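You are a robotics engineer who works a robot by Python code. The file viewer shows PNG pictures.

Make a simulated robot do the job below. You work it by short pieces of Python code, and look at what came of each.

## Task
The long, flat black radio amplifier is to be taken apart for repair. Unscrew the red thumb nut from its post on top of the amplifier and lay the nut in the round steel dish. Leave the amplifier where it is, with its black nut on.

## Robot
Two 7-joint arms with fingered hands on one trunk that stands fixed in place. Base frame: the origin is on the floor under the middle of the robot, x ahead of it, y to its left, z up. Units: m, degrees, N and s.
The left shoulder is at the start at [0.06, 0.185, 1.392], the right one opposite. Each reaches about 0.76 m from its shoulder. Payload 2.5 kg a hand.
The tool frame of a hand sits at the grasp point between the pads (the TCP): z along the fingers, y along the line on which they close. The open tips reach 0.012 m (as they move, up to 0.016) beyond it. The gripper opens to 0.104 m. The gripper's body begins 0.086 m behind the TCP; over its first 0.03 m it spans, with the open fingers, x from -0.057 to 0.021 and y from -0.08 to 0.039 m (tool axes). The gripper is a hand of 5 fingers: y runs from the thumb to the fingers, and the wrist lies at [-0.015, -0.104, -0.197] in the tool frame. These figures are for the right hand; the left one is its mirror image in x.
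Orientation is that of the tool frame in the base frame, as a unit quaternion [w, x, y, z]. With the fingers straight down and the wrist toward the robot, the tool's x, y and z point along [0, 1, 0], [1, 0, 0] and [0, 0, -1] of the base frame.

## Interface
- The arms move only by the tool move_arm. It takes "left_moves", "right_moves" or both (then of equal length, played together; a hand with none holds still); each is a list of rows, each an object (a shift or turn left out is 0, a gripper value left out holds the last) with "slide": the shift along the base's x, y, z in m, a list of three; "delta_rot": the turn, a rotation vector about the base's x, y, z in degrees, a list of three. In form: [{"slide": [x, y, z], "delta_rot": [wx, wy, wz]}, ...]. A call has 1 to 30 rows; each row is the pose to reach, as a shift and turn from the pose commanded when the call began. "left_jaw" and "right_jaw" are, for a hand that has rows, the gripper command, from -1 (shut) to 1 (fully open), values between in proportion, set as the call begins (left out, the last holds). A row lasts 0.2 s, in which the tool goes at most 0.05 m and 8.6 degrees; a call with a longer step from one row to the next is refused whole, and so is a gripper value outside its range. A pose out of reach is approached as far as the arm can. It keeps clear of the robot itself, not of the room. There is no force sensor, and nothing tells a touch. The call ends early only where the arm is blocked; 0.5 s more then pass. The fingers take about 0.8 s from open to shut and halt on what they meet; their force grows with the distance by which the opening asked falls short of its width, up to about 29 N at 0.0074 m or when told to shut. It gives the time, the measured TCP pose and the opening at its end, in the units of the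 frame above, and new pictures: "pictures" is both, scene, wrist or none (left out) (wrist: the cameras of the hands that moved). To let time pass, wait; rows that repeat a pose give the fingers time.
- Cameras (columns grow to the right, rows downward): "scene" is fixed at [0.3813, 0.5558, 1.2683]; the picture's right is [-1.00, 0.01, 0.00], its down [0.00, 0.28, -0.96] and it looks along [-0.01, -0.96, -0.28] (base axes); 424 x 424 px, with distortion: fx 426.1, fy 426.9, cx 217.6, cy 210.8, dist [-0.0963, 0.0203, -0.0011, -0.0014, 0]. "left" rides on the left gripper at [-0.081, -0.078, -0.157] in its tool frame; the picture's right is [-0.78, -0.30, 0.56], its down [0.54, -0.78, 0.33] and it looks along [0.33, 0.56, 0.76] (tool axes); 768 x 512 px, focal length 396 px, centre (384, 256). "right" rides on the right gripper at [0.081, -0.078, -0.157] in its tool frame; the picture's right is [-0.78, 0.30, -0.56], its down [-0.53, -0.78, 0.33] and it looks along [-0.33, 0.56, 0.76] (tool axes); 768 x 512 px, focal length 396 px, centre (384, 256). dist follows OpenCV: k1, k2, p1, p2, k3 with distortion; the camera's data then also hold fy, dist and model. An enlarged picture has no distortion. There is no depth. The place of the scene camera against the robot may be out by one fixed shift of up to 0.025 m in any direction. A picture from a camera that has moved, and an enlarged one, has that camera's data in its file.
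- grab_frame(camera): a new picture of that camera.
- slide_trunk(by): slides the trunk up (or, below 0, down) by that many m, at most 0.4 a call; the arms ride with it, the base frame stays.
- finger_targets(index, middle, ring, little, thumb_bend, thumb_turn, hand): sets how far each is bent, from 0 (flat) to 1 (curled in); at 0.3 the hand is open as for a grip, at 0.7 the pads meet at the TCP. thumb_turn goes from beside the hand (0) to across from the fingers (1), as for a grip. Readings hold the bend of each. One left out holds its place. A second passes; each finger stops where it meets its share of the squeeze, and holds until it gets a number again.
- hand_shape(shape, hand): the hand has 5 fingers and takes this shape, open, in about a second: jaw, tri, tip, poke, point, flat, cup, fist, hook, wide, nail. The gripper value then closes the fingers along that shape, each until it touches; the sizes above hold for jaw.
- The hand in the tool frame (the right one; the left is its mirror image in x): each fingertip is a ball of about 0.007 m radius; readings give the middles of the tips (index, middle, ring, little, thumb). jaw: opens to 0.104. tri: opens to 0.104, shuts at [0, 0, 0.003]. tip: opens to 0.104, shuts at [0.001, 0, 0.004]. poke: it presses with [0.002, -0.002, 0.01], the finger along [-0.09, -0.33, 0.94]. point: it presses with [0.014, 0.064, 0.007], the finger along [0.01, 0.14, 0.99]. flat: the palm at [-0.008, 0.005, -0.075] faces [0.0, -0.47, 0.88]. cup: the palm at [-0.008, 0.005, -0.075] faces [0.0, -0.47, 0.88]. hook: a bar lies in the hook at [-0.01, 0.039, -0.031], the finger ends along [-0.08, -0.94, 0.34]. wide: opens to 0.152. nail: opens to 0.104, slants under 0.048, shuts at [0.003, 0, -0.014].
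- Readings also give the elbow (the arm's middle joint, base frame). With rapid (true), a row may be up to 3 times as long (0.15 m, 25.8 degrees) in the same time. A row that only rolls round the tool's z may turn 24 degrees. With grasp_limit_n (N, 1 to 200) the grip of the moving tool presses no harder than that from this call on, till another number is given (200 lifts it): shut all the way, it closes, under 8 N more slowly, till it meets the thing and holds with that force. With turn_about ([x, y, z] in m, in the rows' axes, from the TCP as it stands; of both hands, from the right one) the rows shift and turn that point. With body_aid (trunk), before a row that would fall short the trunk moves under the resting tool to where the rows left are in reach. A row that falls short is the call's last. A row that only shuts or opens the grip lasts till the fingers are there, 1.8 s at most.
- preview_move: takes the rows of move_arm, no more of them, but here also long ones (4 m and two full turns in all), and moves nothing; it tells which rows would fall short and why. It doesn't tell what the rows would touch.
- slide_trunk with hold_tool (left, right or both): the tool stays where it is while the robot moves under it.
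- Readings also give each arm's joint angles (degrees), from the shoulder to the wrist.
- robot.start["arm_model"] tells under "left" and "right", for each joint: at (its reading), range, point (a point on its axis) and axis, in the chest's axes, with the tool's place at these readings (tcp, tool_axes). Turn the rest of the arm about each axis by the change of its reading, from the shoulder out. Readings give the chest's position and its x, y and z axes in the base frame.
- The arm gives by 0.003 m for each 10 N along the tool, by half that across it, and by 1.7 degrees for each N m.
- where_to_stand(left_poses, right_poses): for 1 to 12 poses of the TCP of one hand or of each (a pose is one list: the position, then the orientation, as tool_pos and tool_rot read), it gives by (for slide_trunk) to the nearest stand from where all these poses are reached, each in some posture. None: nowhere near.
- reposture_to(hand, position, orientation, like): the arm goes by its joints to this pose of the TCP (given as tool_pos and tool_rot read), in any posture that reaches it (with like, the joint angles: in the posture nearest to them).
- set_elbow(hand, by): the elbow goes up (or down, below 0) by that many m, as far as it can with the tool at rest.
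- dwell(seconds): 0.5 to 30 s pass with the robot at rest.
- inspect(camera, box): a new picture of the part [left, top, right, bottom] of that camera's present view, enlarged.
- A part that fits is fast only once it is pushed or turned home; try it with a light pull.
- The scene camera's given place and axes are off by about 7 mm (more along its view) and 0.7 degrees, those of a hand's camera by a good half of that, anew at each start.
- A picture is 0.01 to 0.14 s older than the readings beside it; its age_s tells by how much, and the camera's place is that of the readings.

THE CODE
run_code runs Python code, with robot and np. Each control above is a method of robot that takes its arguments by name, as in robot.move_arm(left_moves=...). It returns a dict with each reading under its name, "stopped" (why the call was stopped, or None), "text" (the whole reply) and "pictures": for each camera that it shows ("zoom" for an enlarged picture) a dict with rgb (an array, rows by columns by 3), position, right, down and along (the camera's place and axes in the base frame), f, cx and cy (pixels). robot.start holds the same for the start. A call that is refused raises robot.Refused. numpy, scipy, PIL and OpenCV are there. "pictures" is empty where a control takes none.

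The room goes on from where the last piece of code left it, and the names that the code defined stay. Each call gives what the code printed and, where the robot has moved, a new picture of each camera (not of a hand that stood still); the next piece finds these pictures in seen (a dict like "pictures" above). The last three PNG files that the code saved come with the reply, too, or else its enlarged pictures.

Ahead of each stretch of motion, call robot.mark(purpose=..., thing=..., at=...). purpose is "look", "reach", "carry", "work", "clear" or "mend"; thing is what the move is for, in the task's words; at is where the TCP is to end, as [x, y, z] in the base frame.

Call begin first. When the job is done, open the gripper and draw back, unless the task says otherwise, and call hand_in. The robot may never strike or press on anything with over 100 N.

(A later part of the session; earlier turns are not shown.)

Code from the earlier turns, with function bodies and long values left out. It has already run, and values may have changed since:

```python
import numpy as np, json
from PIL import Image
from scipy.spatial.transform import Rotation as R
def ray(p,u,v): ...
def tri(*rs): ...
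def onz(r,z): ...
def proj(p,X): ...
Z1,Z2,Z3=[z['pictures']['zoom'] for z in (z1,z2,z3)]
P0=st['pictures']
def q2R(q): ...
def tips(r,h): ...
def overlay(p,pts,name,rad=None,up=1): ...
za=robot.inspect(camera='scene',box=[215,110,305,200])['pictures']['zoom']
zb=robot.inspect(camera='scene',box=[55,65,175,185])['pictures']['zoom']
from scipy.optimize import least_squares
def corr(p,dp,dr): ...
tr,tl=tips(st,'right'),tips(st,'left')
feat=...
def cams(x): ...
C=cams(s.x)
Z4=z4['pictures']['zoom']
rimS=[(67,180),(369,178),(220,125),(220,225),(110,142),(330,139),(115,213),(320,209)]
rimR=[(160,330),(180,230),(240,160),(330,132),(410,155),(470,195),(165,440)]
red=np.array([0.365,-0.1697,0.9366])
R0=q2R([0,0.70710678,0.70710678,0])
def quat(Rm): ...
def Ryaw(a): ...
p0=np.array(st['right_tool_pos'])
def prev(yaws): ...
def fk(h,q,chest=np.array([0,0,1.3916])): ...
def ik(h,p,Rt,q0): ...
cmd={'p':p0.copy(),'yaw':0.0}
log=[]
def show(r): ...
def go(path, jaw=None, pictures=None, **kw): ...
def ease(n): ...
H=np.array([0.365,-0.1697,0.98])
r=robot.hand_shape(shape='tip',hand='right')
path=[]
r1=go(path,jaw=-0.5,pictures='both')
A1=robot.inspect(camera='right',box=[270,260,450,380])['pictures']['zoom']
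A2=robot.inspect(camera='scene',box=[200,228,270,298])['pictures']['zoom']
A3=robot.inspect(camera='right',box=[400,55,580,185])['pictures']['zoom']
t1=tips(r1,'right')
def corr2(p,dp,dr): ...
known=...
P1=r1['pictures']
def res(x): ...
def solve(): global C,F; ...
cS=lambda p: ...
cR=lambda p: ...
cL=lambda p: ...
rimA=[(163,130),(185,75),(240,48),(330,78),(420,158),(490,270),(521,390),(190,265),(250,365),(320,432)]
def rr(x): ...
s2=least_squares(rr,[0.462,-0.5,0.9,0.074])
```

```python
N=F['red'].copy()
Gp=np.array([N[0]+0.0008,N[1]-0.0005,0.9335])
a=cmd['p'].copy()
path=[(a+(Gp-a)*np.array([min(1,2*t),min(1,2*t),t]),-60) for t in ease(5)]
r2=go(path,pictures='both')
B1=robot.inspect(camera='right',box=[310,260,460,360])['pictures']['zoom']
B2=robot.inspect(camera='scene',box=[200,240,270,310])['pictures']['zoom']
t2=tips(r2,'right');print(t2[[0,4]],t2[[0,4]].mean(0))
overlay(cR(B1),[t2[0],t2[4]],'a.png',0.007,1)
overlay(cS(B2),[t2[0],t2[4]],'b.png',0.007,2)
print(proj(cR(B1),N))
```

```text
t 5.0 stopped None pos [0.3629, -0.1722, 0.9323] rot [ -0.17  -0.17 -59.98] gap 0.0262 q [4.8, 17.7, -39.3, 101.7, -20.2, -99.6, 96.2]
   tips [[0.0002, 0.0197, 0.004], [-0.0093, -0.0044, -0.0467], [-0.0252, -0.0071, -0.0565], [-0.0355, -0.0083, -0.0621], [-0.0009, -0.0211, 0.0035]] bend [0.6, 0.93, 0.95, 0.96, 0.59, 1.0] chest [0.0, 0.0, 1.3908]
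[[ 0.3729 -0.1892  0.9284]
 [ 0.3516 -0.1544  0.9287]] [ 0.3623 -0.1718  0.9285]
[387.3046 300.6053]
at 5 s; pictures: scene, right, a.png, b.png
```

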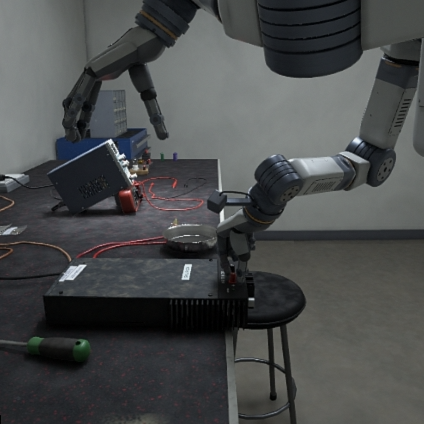

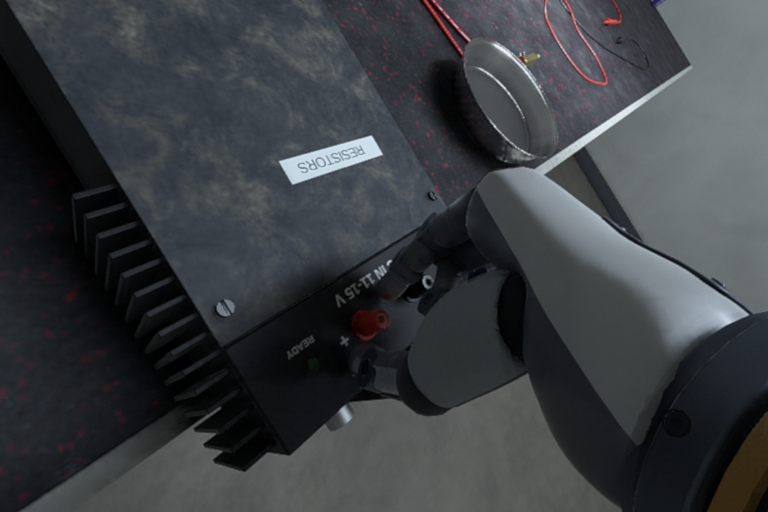

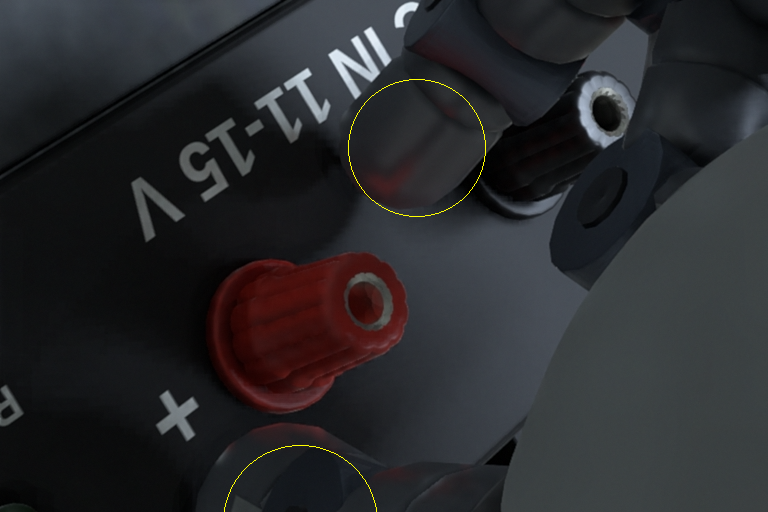

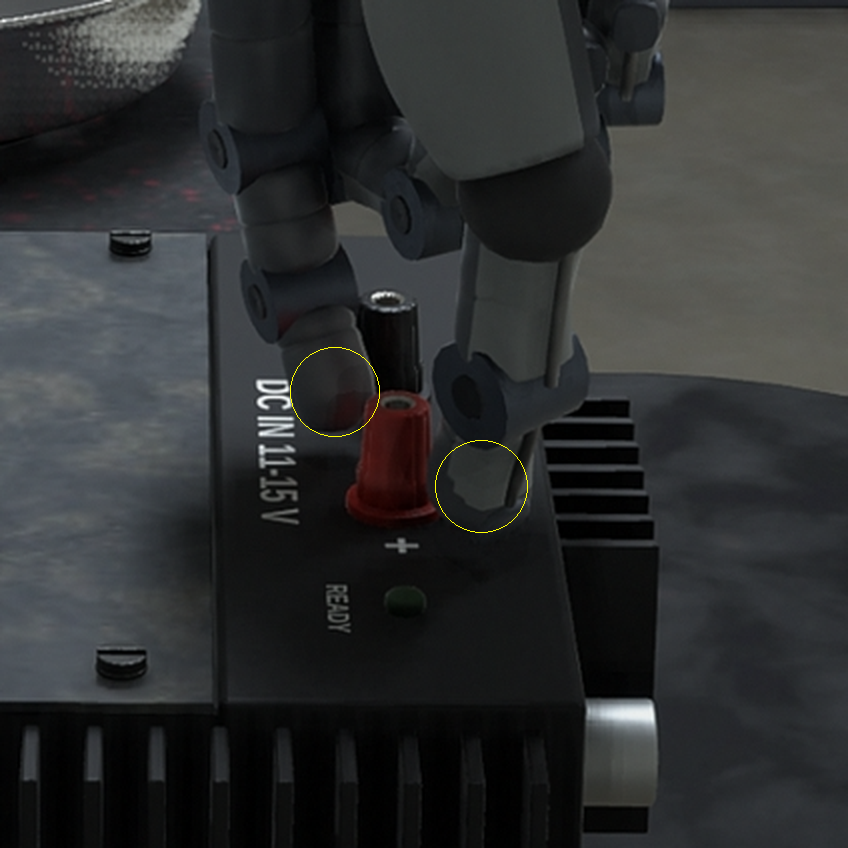

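```python
X,e=tri(ray(cR(B1),368,301),ray(cS(B2),199,201.5));print(X,e)
feat['red'].append(('r',B1,368,301));feat['black'].append(('r',B1,607,109));feat['plus'].append(('r',B1,177,415))
known+= [('s',B2,(165.5,193),t2[0],.0007),('r',B1,(412,141),t2[0],.0007),('r',B1,(283,507),t2[4],.001)]
solve()
def intool(r,X): return q2R(r['right_tool_rot']).inv().apply(np.array(X)-np.array(r['right_tool_pos']))
X,e=tri(ray(cR(B1),368,301),ray(cS(B2),199,201.5));print(X,e,intool(r2,X))
for z in (0.934,0.935,0.936): print(z,onz(ray(cR(B1),368,301),z),intool(r2,onz(ray(cR(B1),368,301),z)))
```

```text
[ 0.3643 -0.1688  0.9357] [0.0005997863223589172, 0.0005997863223588386]
{'s': (array([-0.0134, -0.0026, -0.0029]), array([-0.0039, -0.0104, -0.0049])), 'r': (array([ 0.0001,  0.0057, -0.0048]), array([ 0.0012, -0.0043,  0.0044])), 'l': (array([ 0.0006,  0.0009, -0.0002]), array([-0.0013, -0.0001,  0.0021]))} 20.857695565664308
red [ 0.3634 -0.1706  0.9346] [0.3 0.1 0.6 0.  0.8]
black [ 0.3637 -0.2108  0.9342] [0.3 0.2 0.7 0.8]
led [ 0.3633 -0.1357  0.9194] [0.1 0.1 0.1]
plus [ 0.3632 -0.1567  0.9171] [0.4 0.2 0.5 0.8]
c1 [ 0.6968 -0.107   0.9188] [0.6 2.5 3.1]
c2 [ 0.6958 -0.28    0.9185] [1.4 2.5 3.8]
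s1 [ 0.4056 -0.1156  0.9194] [0.5 0.8 0.2 0.3]
s2 [ 0.406  -0.2724  0.9189] [0.3 0.6 0.8]
s3 [ 0.6696 -0.1148  0.9216] [0.4 0.4]
s4 [ 0.6679 -0.2513  0.9208] [0.6 0.6]
plug [ 0.5226 -0.7276  0.8623] [0.1 0.1]
[0.6, 0.5, 0.6, 0.7, 0.9, 0.4, 1.4, 0.4, 0.5, 0.3, 1.3]
[ 0.3637 -0.1696  0.9349] [0.0003221552250825643, 0.00032215522508279064] [ 0.002  -0.0019 -0.0026]
0.934 [ 0.3639 -0.1702  0.934 ] [ 0.0019 -0.0013 -0.0017]
0.935 [ 0.364  -0.1694  0.935 ] [ 0.0024 -0.0018 -0.0027]
0.936 [ 0.3642 -0.1687  0.936 ] [ 0.0029 -0.0023 -0.0037]
at 5 s; pictures: none, as the robot has not moved
```

```python
Gp=cmd['p']+np.array([0.0012,0.0019,0.0008])
r=go([(Gp,-60)])
D0=robot.inspect(camera='right',box=[310,260,460,360])['pictures']['zoom']
def redmask(p):
    a=p['rgb'].astype(int); return (a[...,0]>a[...,1]*1.8+8)&(a[...,0]>a[...,2]*1.8+8)
r3=go([(Gp,-60)],jaw=-1,grasp_limit_n=20)
D1=robot.inspect(camera='right',box=[310,260,460,360])['pictures']['zoom']
D2=robot.inspect(camera='scene',box=[200,240,270,310])['pictures']['zoom']
t3=tips(r3,'right');print(t3[[0,4]],t3[[0,4]].mean(0))
```

```text
t 5.5 stopped None pos [0.3656, -0.1699, 0.9341] rot [ -0.08  -0.08 -59.98] gap 0.0262 q [5.1, 17.3, -39.5, 101.5, -20.3, -99.9, 96.2]
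   tips [[0.0002, 0.0197, 0.004], [-0.0093, -0.0044, -0.0467], [-0.0252, -0.0071, -0.0565], [-0.0355, -0.0083, -0.0621], [-0.0009, -0.0211, 0.0035]] bend [0.6, 0.93, 0.95, 0.96, 0.59, 1.0] chest [0.0, 0.0001, 1.3908]
t 7.2 stopped None pos [0.364, -0.1702, 0.9334] rot [ -0.25  -0.25 -59.98] gap 0.0053 q [5.1, 17.4, -39.5, 101.5, -20.4, -99.9, 96.2]
   tips [[0.0019, 0.008, 0.0043], [-0.009, -0.0043, -0.0515], [-0.0248, -0.0067, -0.06], [-0.0359, -0.0081, -0.0644], [0.0001, -0.0101, 0.0015]] bend [0.68, 0.96, 0.98, 0.99, 0.67, 1.0] chest [0.0, 0.0, 1.3908]
[[ 0.3697 -0.1762  0.9291]
 [ 0.359  -0.1614  0.9318]] [ 0.3643 -0.1688  0.9305]
at 7 s; pictures: scene, right, 024_zoom.png, 026_zoom.png, 027_zoom.png
```

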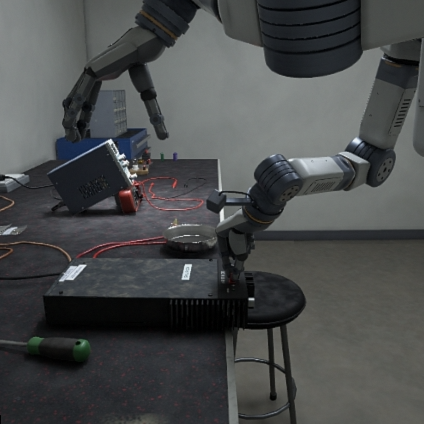

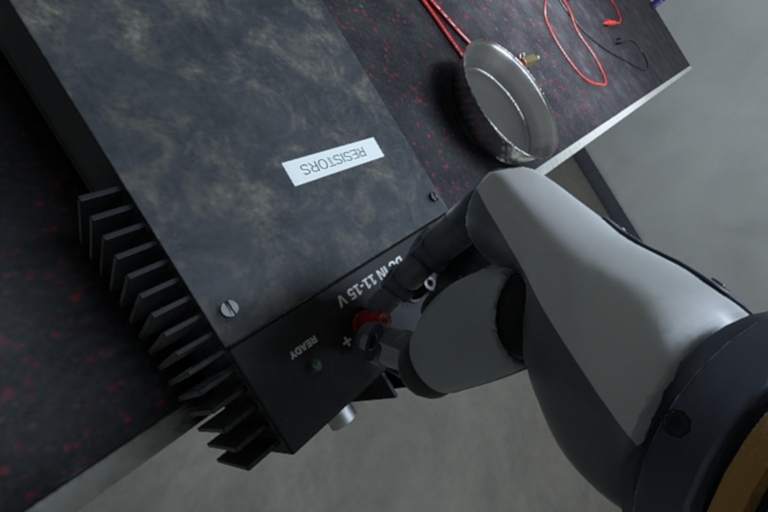

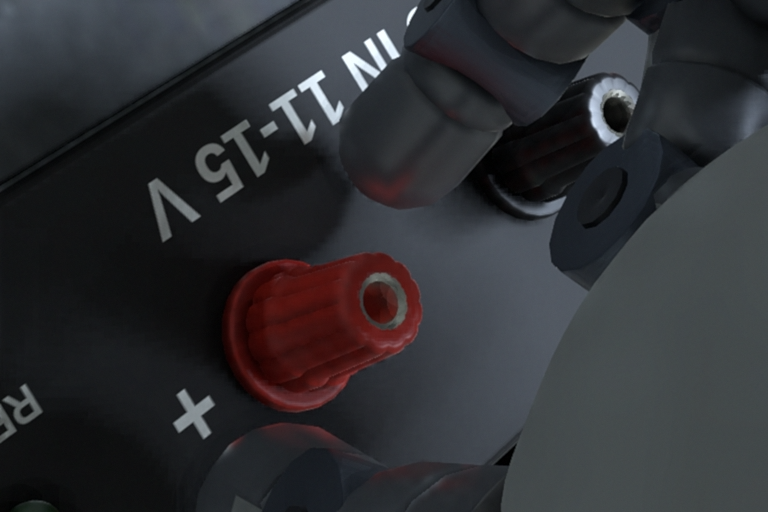

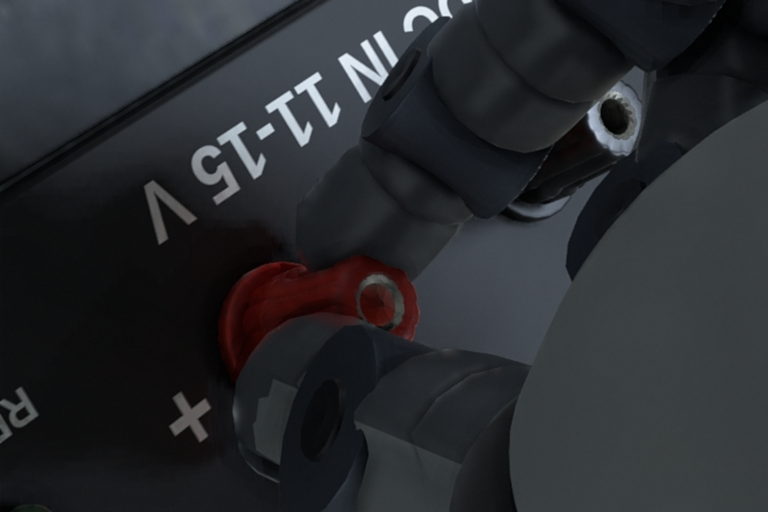

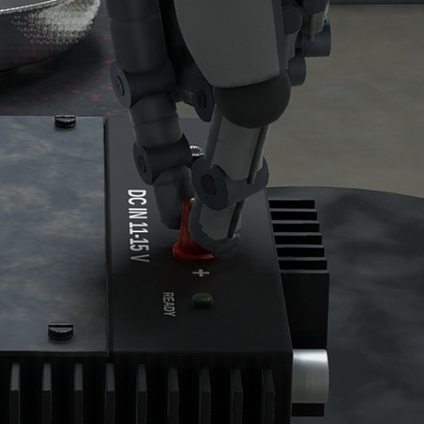

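```python
off=np.array([0.0005,-0.0008,0])
def tcp_at(Nc,yaw,z):
    p=np.array([Nc[0],Nc[1],z])-Ryaw(yaw).apply(off); p[2]=z; return p
N0=(cmd['p']+Ryaw(-60).apply(off))[:2]; N1=np.array([0.3648,-0.1695]);print(N0)
def Nc(yaw): 
    t=np.clip((yaw+60)/120,0,1); return N0+(N1-N0)*t
robot.mark(purpose='work',thing='red thumb nut',at=[0.365,-0.170,0.934])
ys=[-54,-42,-27,-12,3,15]
r4=go([(tcp_at(Nc(y),y,0.9343+0.001*(y+60)/360),y) for y in ys])
E1=robot.inspect(camera='right',box=[310,260,460,360])['pictures']['zoom']
E2=robot.inspect(camera='scene',box=[200,240,270,310])['pictures']['zoom']
```

```text
[ 0.3658 -0.1688]
t 9.0 stopped None pos [0.3652, -0.1699, 0.9336] rot [ 0.    0.   15.21] gap 0.0048 q [10.0, 53.1, -53.6, 110.8, 10.4, -45.5, 50.3]
   tips [[0.0006, 0.0073, 0.0037], [-0.0092, -0.0018, -0.0599], [-0.0256, -0.0047, -0.0657], [-0.0364, -0.0063, -0.0701], [-0.0008, -0.0115, 0.0018]] bend [0.69, 1.0, 1.0, 1.0, 0.67, 1.0] chest [-0.0002, 0.0002, 1.3912]
at 9 s; pictures: scene, right, 030_zoom.png, 031_zoom.png
```

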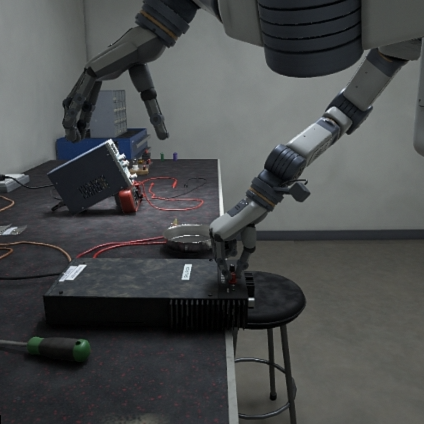

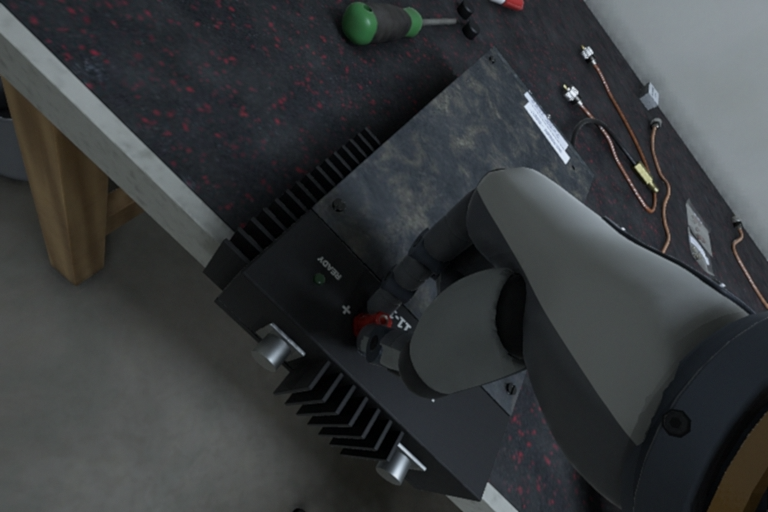

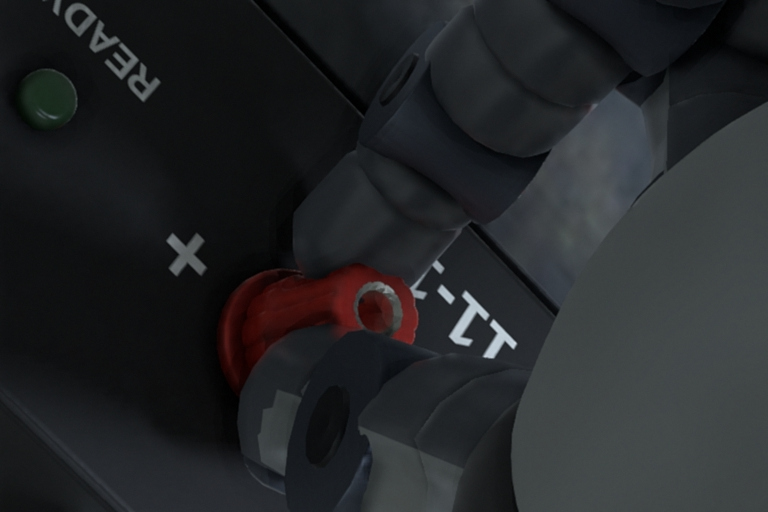

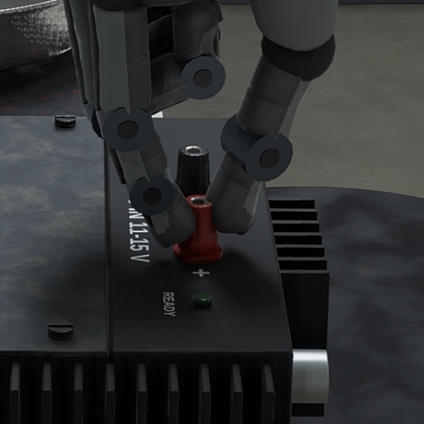

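```python
def crop(p,c,h,up,g=1.0):
    a=p['rgb'][int(c[1]-h):int(c[1]+h),int(c[0]-h):int(c[0]+h)].astype(float)
    a=(255*np.clip(a/255*g,0,1)**0.7).astype(np.uint8)
    return np.array(Image.fromarray(a).resize((2*h*up,2*h*up),Image.BICUBIC))
Image.fromarray(np.hstack([crop(D0,(343,310),100,3,1.5),crop(D1,(340,310),100,3,1.5),crop(E1,(338,317),100,3,1.5)])).save('a.png')
Image.fromarray(np.hstack([crop(B2,(199,225),50,6,1.5),crop(D2,(199,225),50,6,1.5),crop(E2,(199,225),50,6,1.5)])).save('b.png')
```

```text
at 9 s; pictures: a.png, b.png
```

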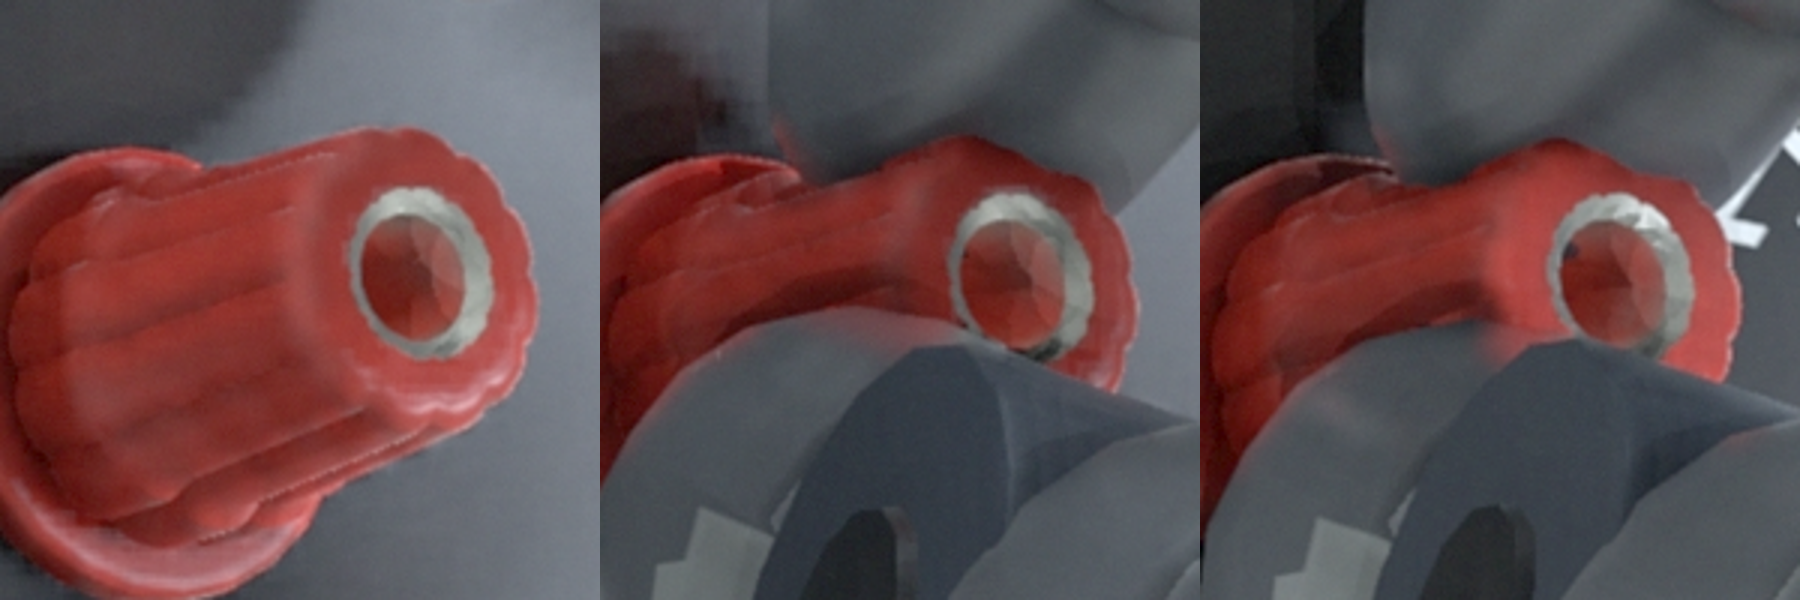

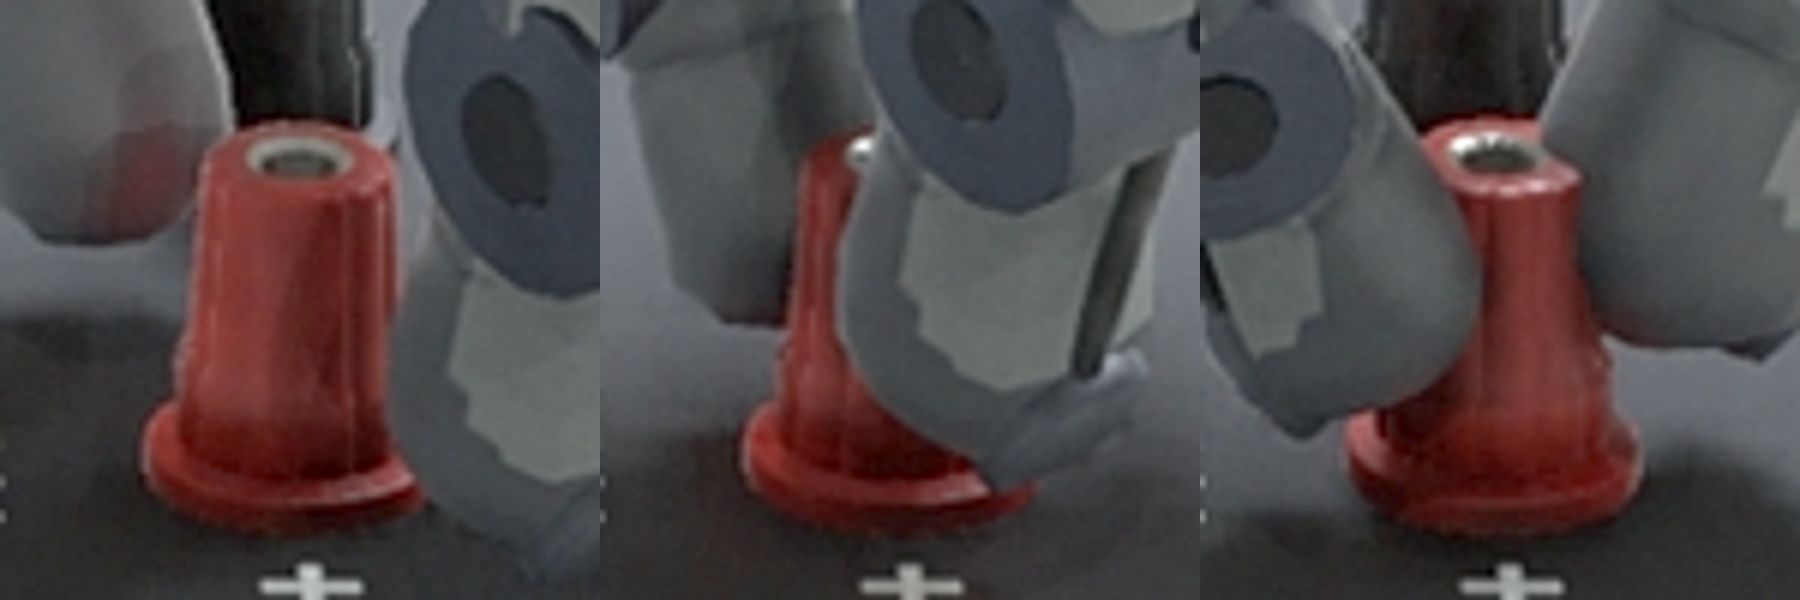

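```python
ys=[22,36,54,72,90,108,126,144,160,173,180]
r5=go([(tcp_at(Nc(y),y,0.9343+0.001*(y+60)/360),y) for y in ys])
F1=robot.inspect(camera='right',box=[310,260,460,360])['pictures']['zoom']
F2=robot.inspect(camera='scene',box=[200,240,270,310])['pictures']['zoom']
```

```text
t 11.9 stopped None pos [0.3628, -0.1701, 0.9353] rot [   0.     -0.25 -179.84] gap 0.005 q [59.3, 24.4, -93.5, 57.4, 95.2, -92.5, -147.2]
   tips [[0.0013, 0.0074, 0.0039], [-0.0092, -0.0018, -0.0599], [-0.0251, -0.0039, -0.0652], [-0.0364, -0.0063, -0.0701], [0.001, -0.0093, 0.0017]] bend [0.68, 1.0, 1.0, 1.0, 0.66, 1.0] chest [-0.0002, 0.0001, 1.391]
at 12 s; pictures: scene, right, 034_zoom.png, 035_zoom.png
```

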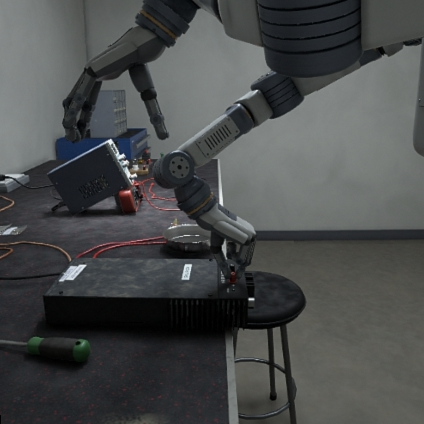

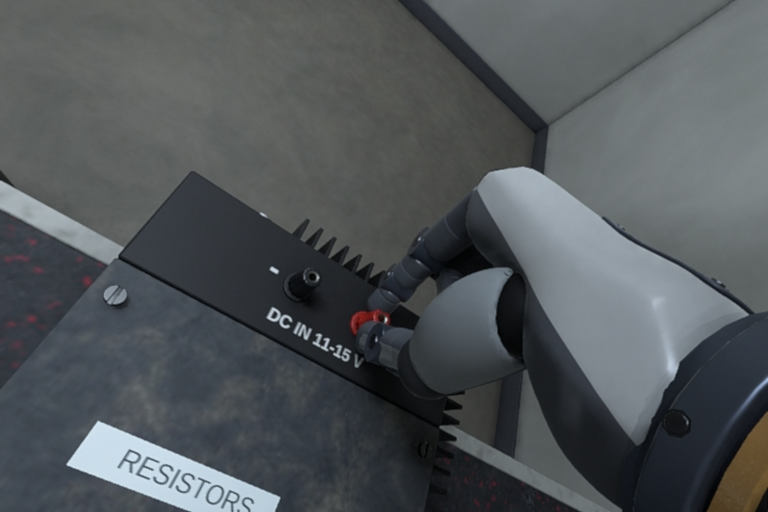

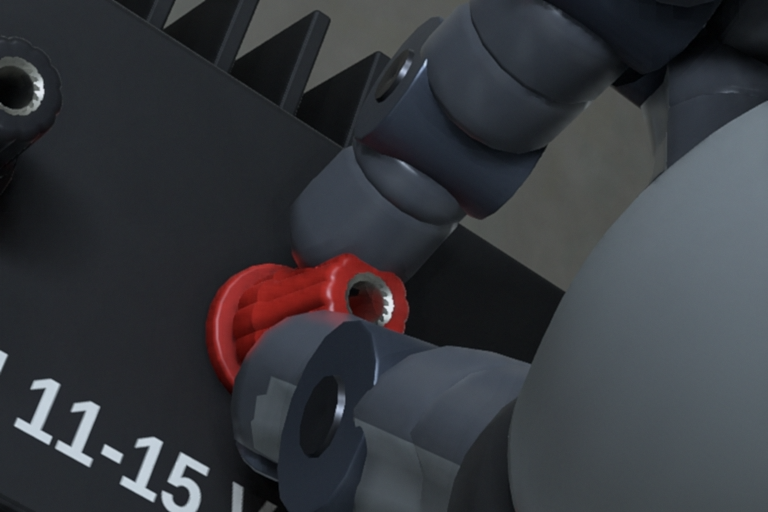

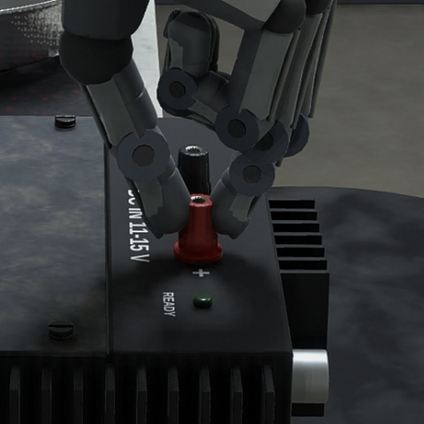

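```python
def prof(a,b,vmax=22):
    w=[0.35,0.75]; 
    n=int(np.ceil(abs(b-a)/vmax-2*sum(w)))
    ww=np.array(w+[1]*n+w[::-1]); return a+(b-a)*np.cumsum(ww)/ww.sum()
turned=240
def zt(tn): return 0.9343+0.001*tn/360
N1=np.array([0.3650,-0.1695]); N0=np.array([0.3655,-0.1692])
robot.mark(purpose='work',thing='red thumb nut',at=[0.365,-0.170,0.935])
path=[(cmd['p'].copy(),180)]*2+[(tcp_at(Nc(y),y,zt(turned)),y) for y in prof(180,-60)]
r6=go(path,jaw=-0.55)
G1=robot.inspect(camera='right',box=[310,260,460,360])['pictures']['zoom']
G2=robot.inspect(camera='scene',box=[200,240,270,310])['pictures']['zoom']
```

```text
t 16.6 stopped None pos [0.3637, -0.1708, 0.9342] rot [  0.25  -0.08 -60.09] gap 0.0213 q [1.7, 13.1, -33.9, 101.5, -25.3, -97.5, 91.3]
   tips [[-0.0006, 0.0189, 0.0054], [-0.0079, -0.0037, -0.047], [-0.0258, -0.008, -0.055], [-0.0358, -0.0088, -0.0614], [0.0, -0.0202, 0.0029]] bend [0.6, 0.93, 0.95, 0.96, 0.61, 1.0] chest [0.0004, 0.0009, 1.3914]
at 17 s; pictures: scene, right, 038_zoom.png, 039_zoom.png
```

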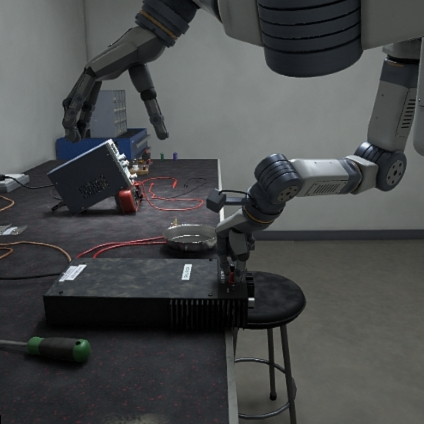

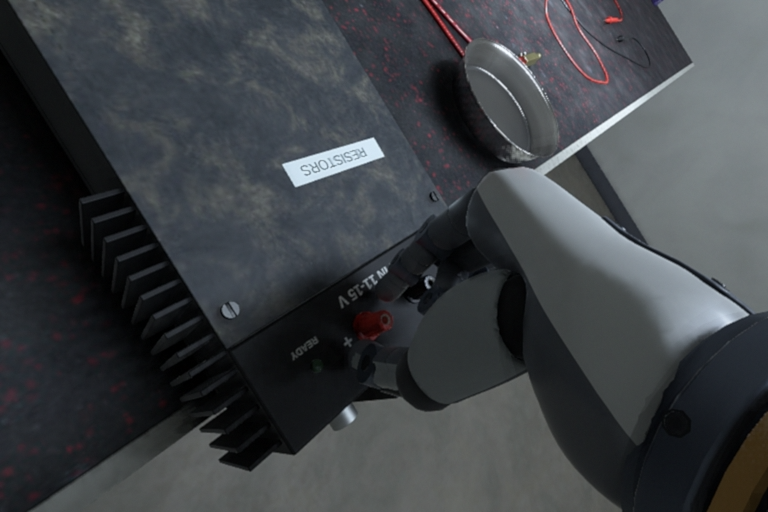

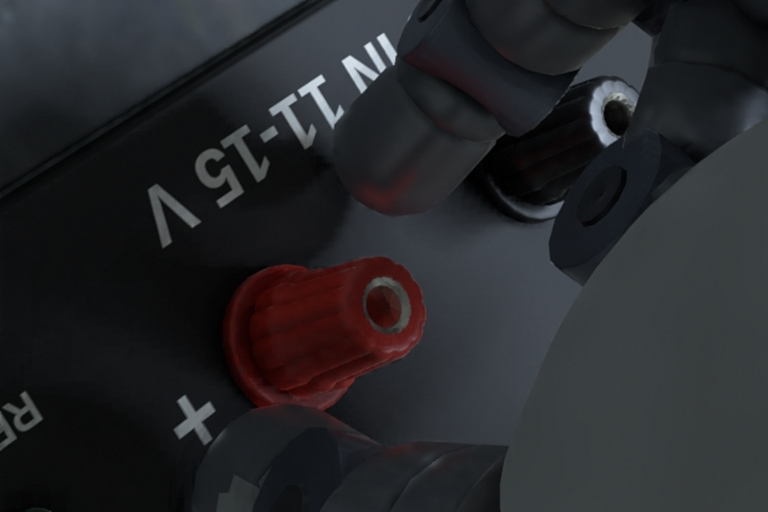

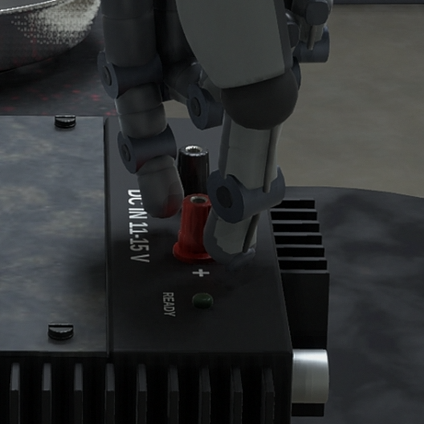

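```python
def views():
    a=robot.inspect(camera='right',box=[310,260,460,360])['pictures']['zoom']
    b=robot.inspect(camera='scene',box=[200,240,270,310])['pictures']['zoom']
    return a,b
def stroke(force=10,pull=0.0015,end=180):
    global turned
    go([(cmd['p'].copy(),cmd['yaw'])],jaw=-1,grasp_limit_n=force)
    y0=cmd['yaw']
    path=[(tcp_at(Nc(y),y,zt(turned+y-y0)+pull*np.clip((y-(end-60))/60,0,1)),y) for y in prof(y0,end,20)]
    r=go(path); turned+=end-y0
    return r
def back():
    path=[(cmd['p'].copy(),cmd['yaw'])]+[(tcp_at(Nc(y),y,zt(turned)),y) for y in prof(cmd['yaw'],-60)]
    return go(path,jaw=-0.55)
hist=[B2,F2]
r7=stroke()
a,b=views();hist.append(b)
Image.fromarray(np.hstack([crop(h,(199,215),60,4,1.5) for h in hist[-4:]])).save('b.png')
Image.fromarray(a['rgb']).save('a.png')
```

```text
t 18.1 stopped None pos [0.3639, -0.1709, 0.9342] rot [  0.17   0.   -59.87] gap 0.004 q [1.7, 13.2, -34.0, 101.5, -25.3, -97.4, 91.2]
   tips [[0.0022, 0.0078, 0.0051], [-0.0081, -0.0043, -0.0526], [-0.0258, -0.0068, -0.0601], [-0.0367, -0.0075, -0.066], [-0.0005, -0.011, 0.003]] bend [0.67, 0.96, 0.98, 0.99, 0.67, 1.0] chest [0.0003, 0.0007, 1.3914]
t 21.6 stopped None pos [0.3636, -0.1702, 0.9354] rot [  0.13  -0.13 180.  ] gap 0.0037 q [57.7, 24.4, -90.2, 56.9, 92.8, -94.0, -147.4]
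   tips [[0.002, 0.0083, 0.0048], [-0.008, -0.0014, -0.0576], [-0.0253, -0.0051, -0.065], [-0.0366, -0.0063, -0.0705], [0.0009, -0.0113, 0.0028]] bend [0.67, 1.0, 1.0, 1.0, 0.67, 1.0] chest [-0.0005, 0.0003, 1.3929]
at 22 s; pictures: scene, right, b.png, a.png
```

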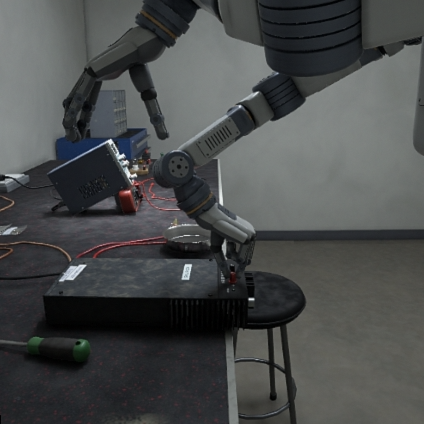

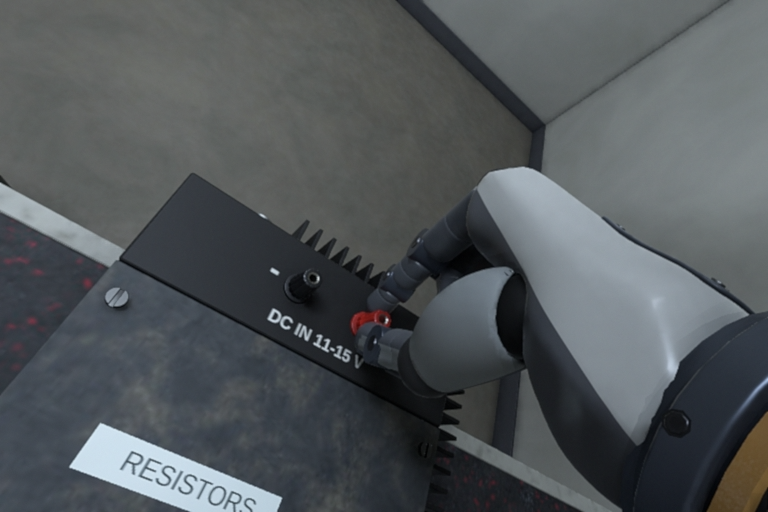

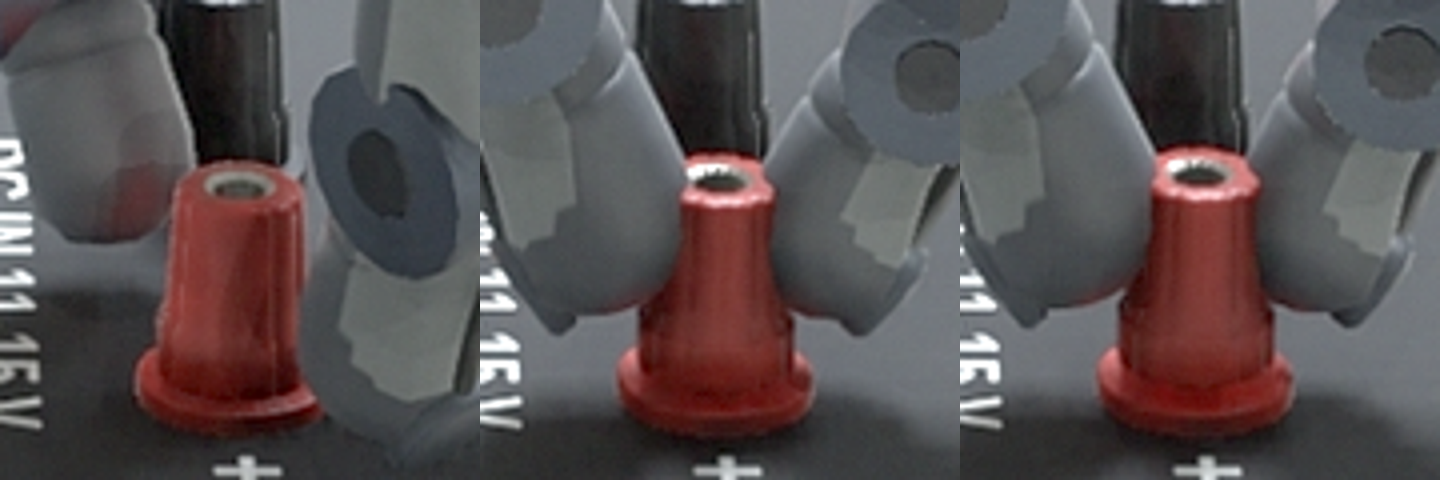

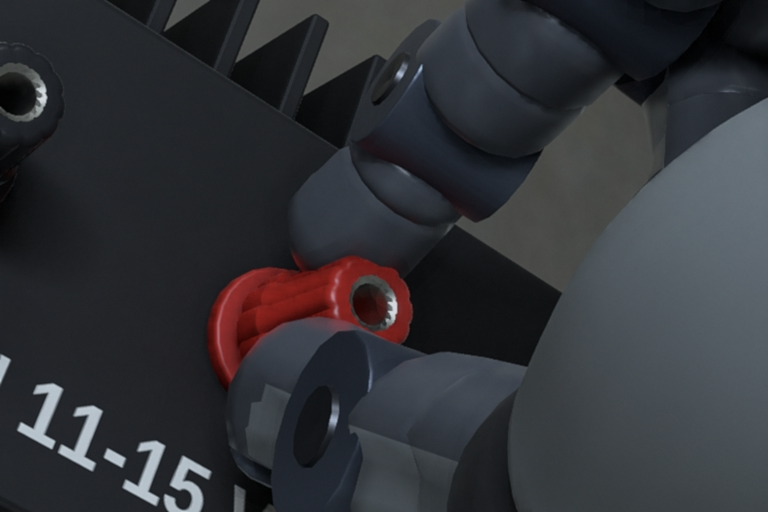

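```python
def toph(h):
    a=h['rgb'].astype(float)[150:260,194:205]
    s=(a[...,0]-0.5*(a[...,1]+a[...,2])).mean(1)
    th=0.4*s.max(); i=np.argmax(s>th)
    v=150+i-1+(th-s[i-1])/(s[i]-s[i-1]); return v
def report():
    a,b=views();hist.append(b)
    Image.fromarray(np.hstack([crop(h,(199,215),60,4,1.5) for h in hist[-4:]])).save('b.png')
    Image.fromarray(a['rgb']).save('a.png')
    print('turned',turned,'rise mm',[round((toph(hist[0])-toph(h))*0.34,2) for h in hist])
back(); r=stroke(); report()
```

```text
t 25.8 stopped None pos [0.3658, -0.1708, 0.9375] rot [  0.25  -0.08 -60.2 ] gap 0.024 q [1.3, 12.3, -32.9, 101.7, -26.0, -97.4, 90.3]
   tips [[0.0005, 0.0189, 0.0049], [-0.009, -0.0046, -0.0471], [-0.0247, -0.0071, -0.055], [-0.0361, -0.008, -0.0618], [0.0016, -0.0189, 0.0034]] bend [0.6, 0.93, 0.95, 0.96, 0.6, 1.0] chest [-0.0007, 0.0007, 1.3914]
t 27.2 stopped None pos [0.3663, -0.1706, 0.9377] rot [  0.25   0.08 -59.98] gap 0.0031 q [1.3, 12.4, -33.0, 101.8, -26.0, -97.4, 90.1]
   tips [[0.0015, 0.0083, 0.0054], [-0.0089, -0.003, -0.0523], [-0.0249, -0.0067, -0.0598], [-0.0356, -0.0078, -0.0665], [0.0003, -0.0103, 0.0039]] bend [0.67, 0.96, 0.98, 0.99, 0.67, 1.0] chest [-0.0006, 0.0008, 1.3914]
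t 30.8 stopped None pos [0.3634, -0.1688, 0.9376] rot [  0.13  -0.38 179.84] gap 0.0047 q [58.1, 25.1, -90.3, 58.2, 93.2, -94.0, -146.8]
   tips [[0.0015, 0.0094, 0.0047], [-0.0088, -0.0032, -0.0589], [-0.0257, -0.0044, -0.0661], [-0.0369, -0.005, -0.0704], [0.0003, -0.0103, 0.0039]] bend [0.67, 1.0, 1.0, 1.0, 0.67, 1.0] chest [-0.0003, 0.0002, 1.3898]
turned 720.0 rise mm [np.float64(0.0), np.float64(0.9), np.float64(1.43), np.float64(3.12)]
at 31 s; pictures: scene, b.png, a.png
```

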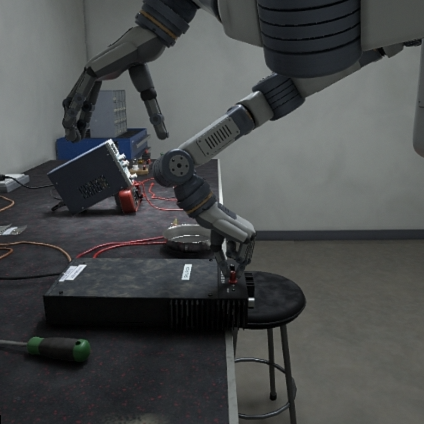

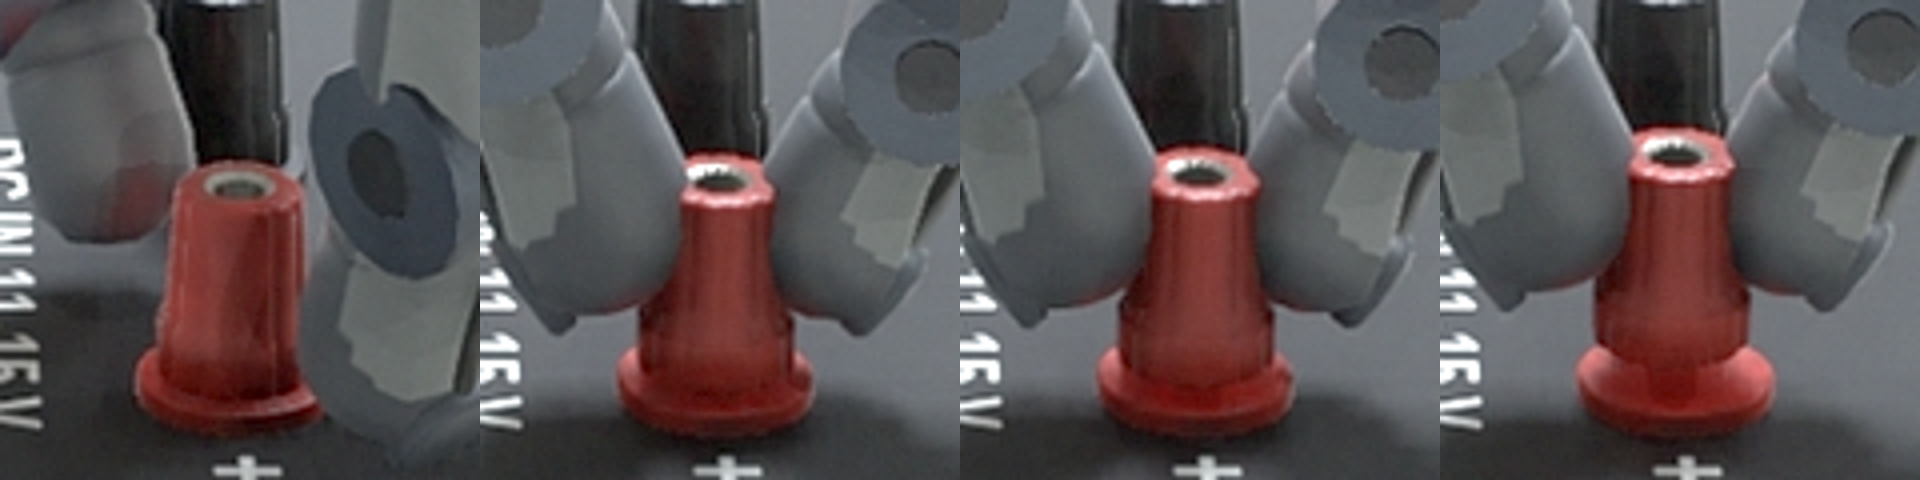

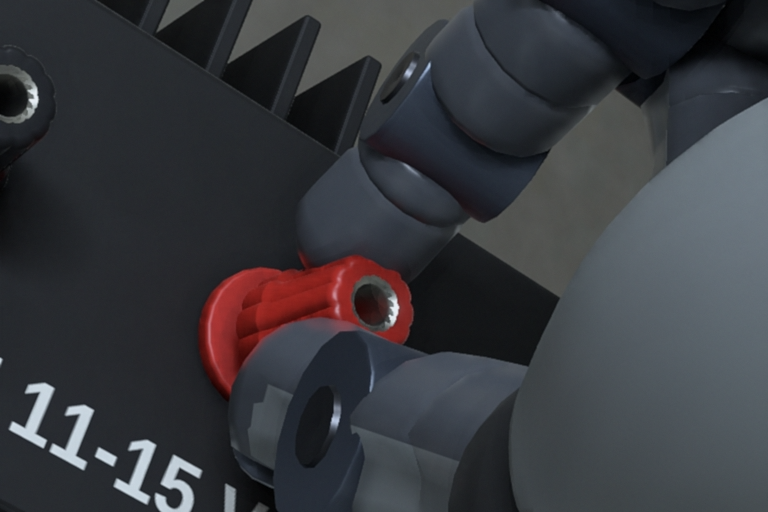

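```python
robot.mark(purpose='carry',thing='red thumb nut',at=[0.461,-0.500,0.885])
a0=cmd['p'].copy()
r=go([(a0+[0,0,d],180) for d in (0.0015,0.003,0.005)])
report()
```

```text
t 31.9 stopped None pos [0.3648, -0.1692, 0.9422] rot [  0.13  -0.38 179.84] gap 0.0047 q [58.5, 25.5, -89.8, 59.5, 93.1, -94.6, -145.9]
   tips [[0.0019, 0.008, 0.0042], [-0.0088, -0.0032, -0.0589], [-0.0257, -0.0044, -0.0661], [-0.0369, -0.005, -0.0704], [0.0003, -0.0103, 0.0039]] bend [0.67, 1.0, 1.0, 1.0, 0.67, 1.0] chest [-0.0002, 0.0002, 1.3897]
turned 720.0 rise mm [np.float64(0.0), np.float64(0.9), np.float64(1.43), np.float64(3.12), np.float64(7.64)]
at 32 s; pictures: scene, right, b.png, a.png
```

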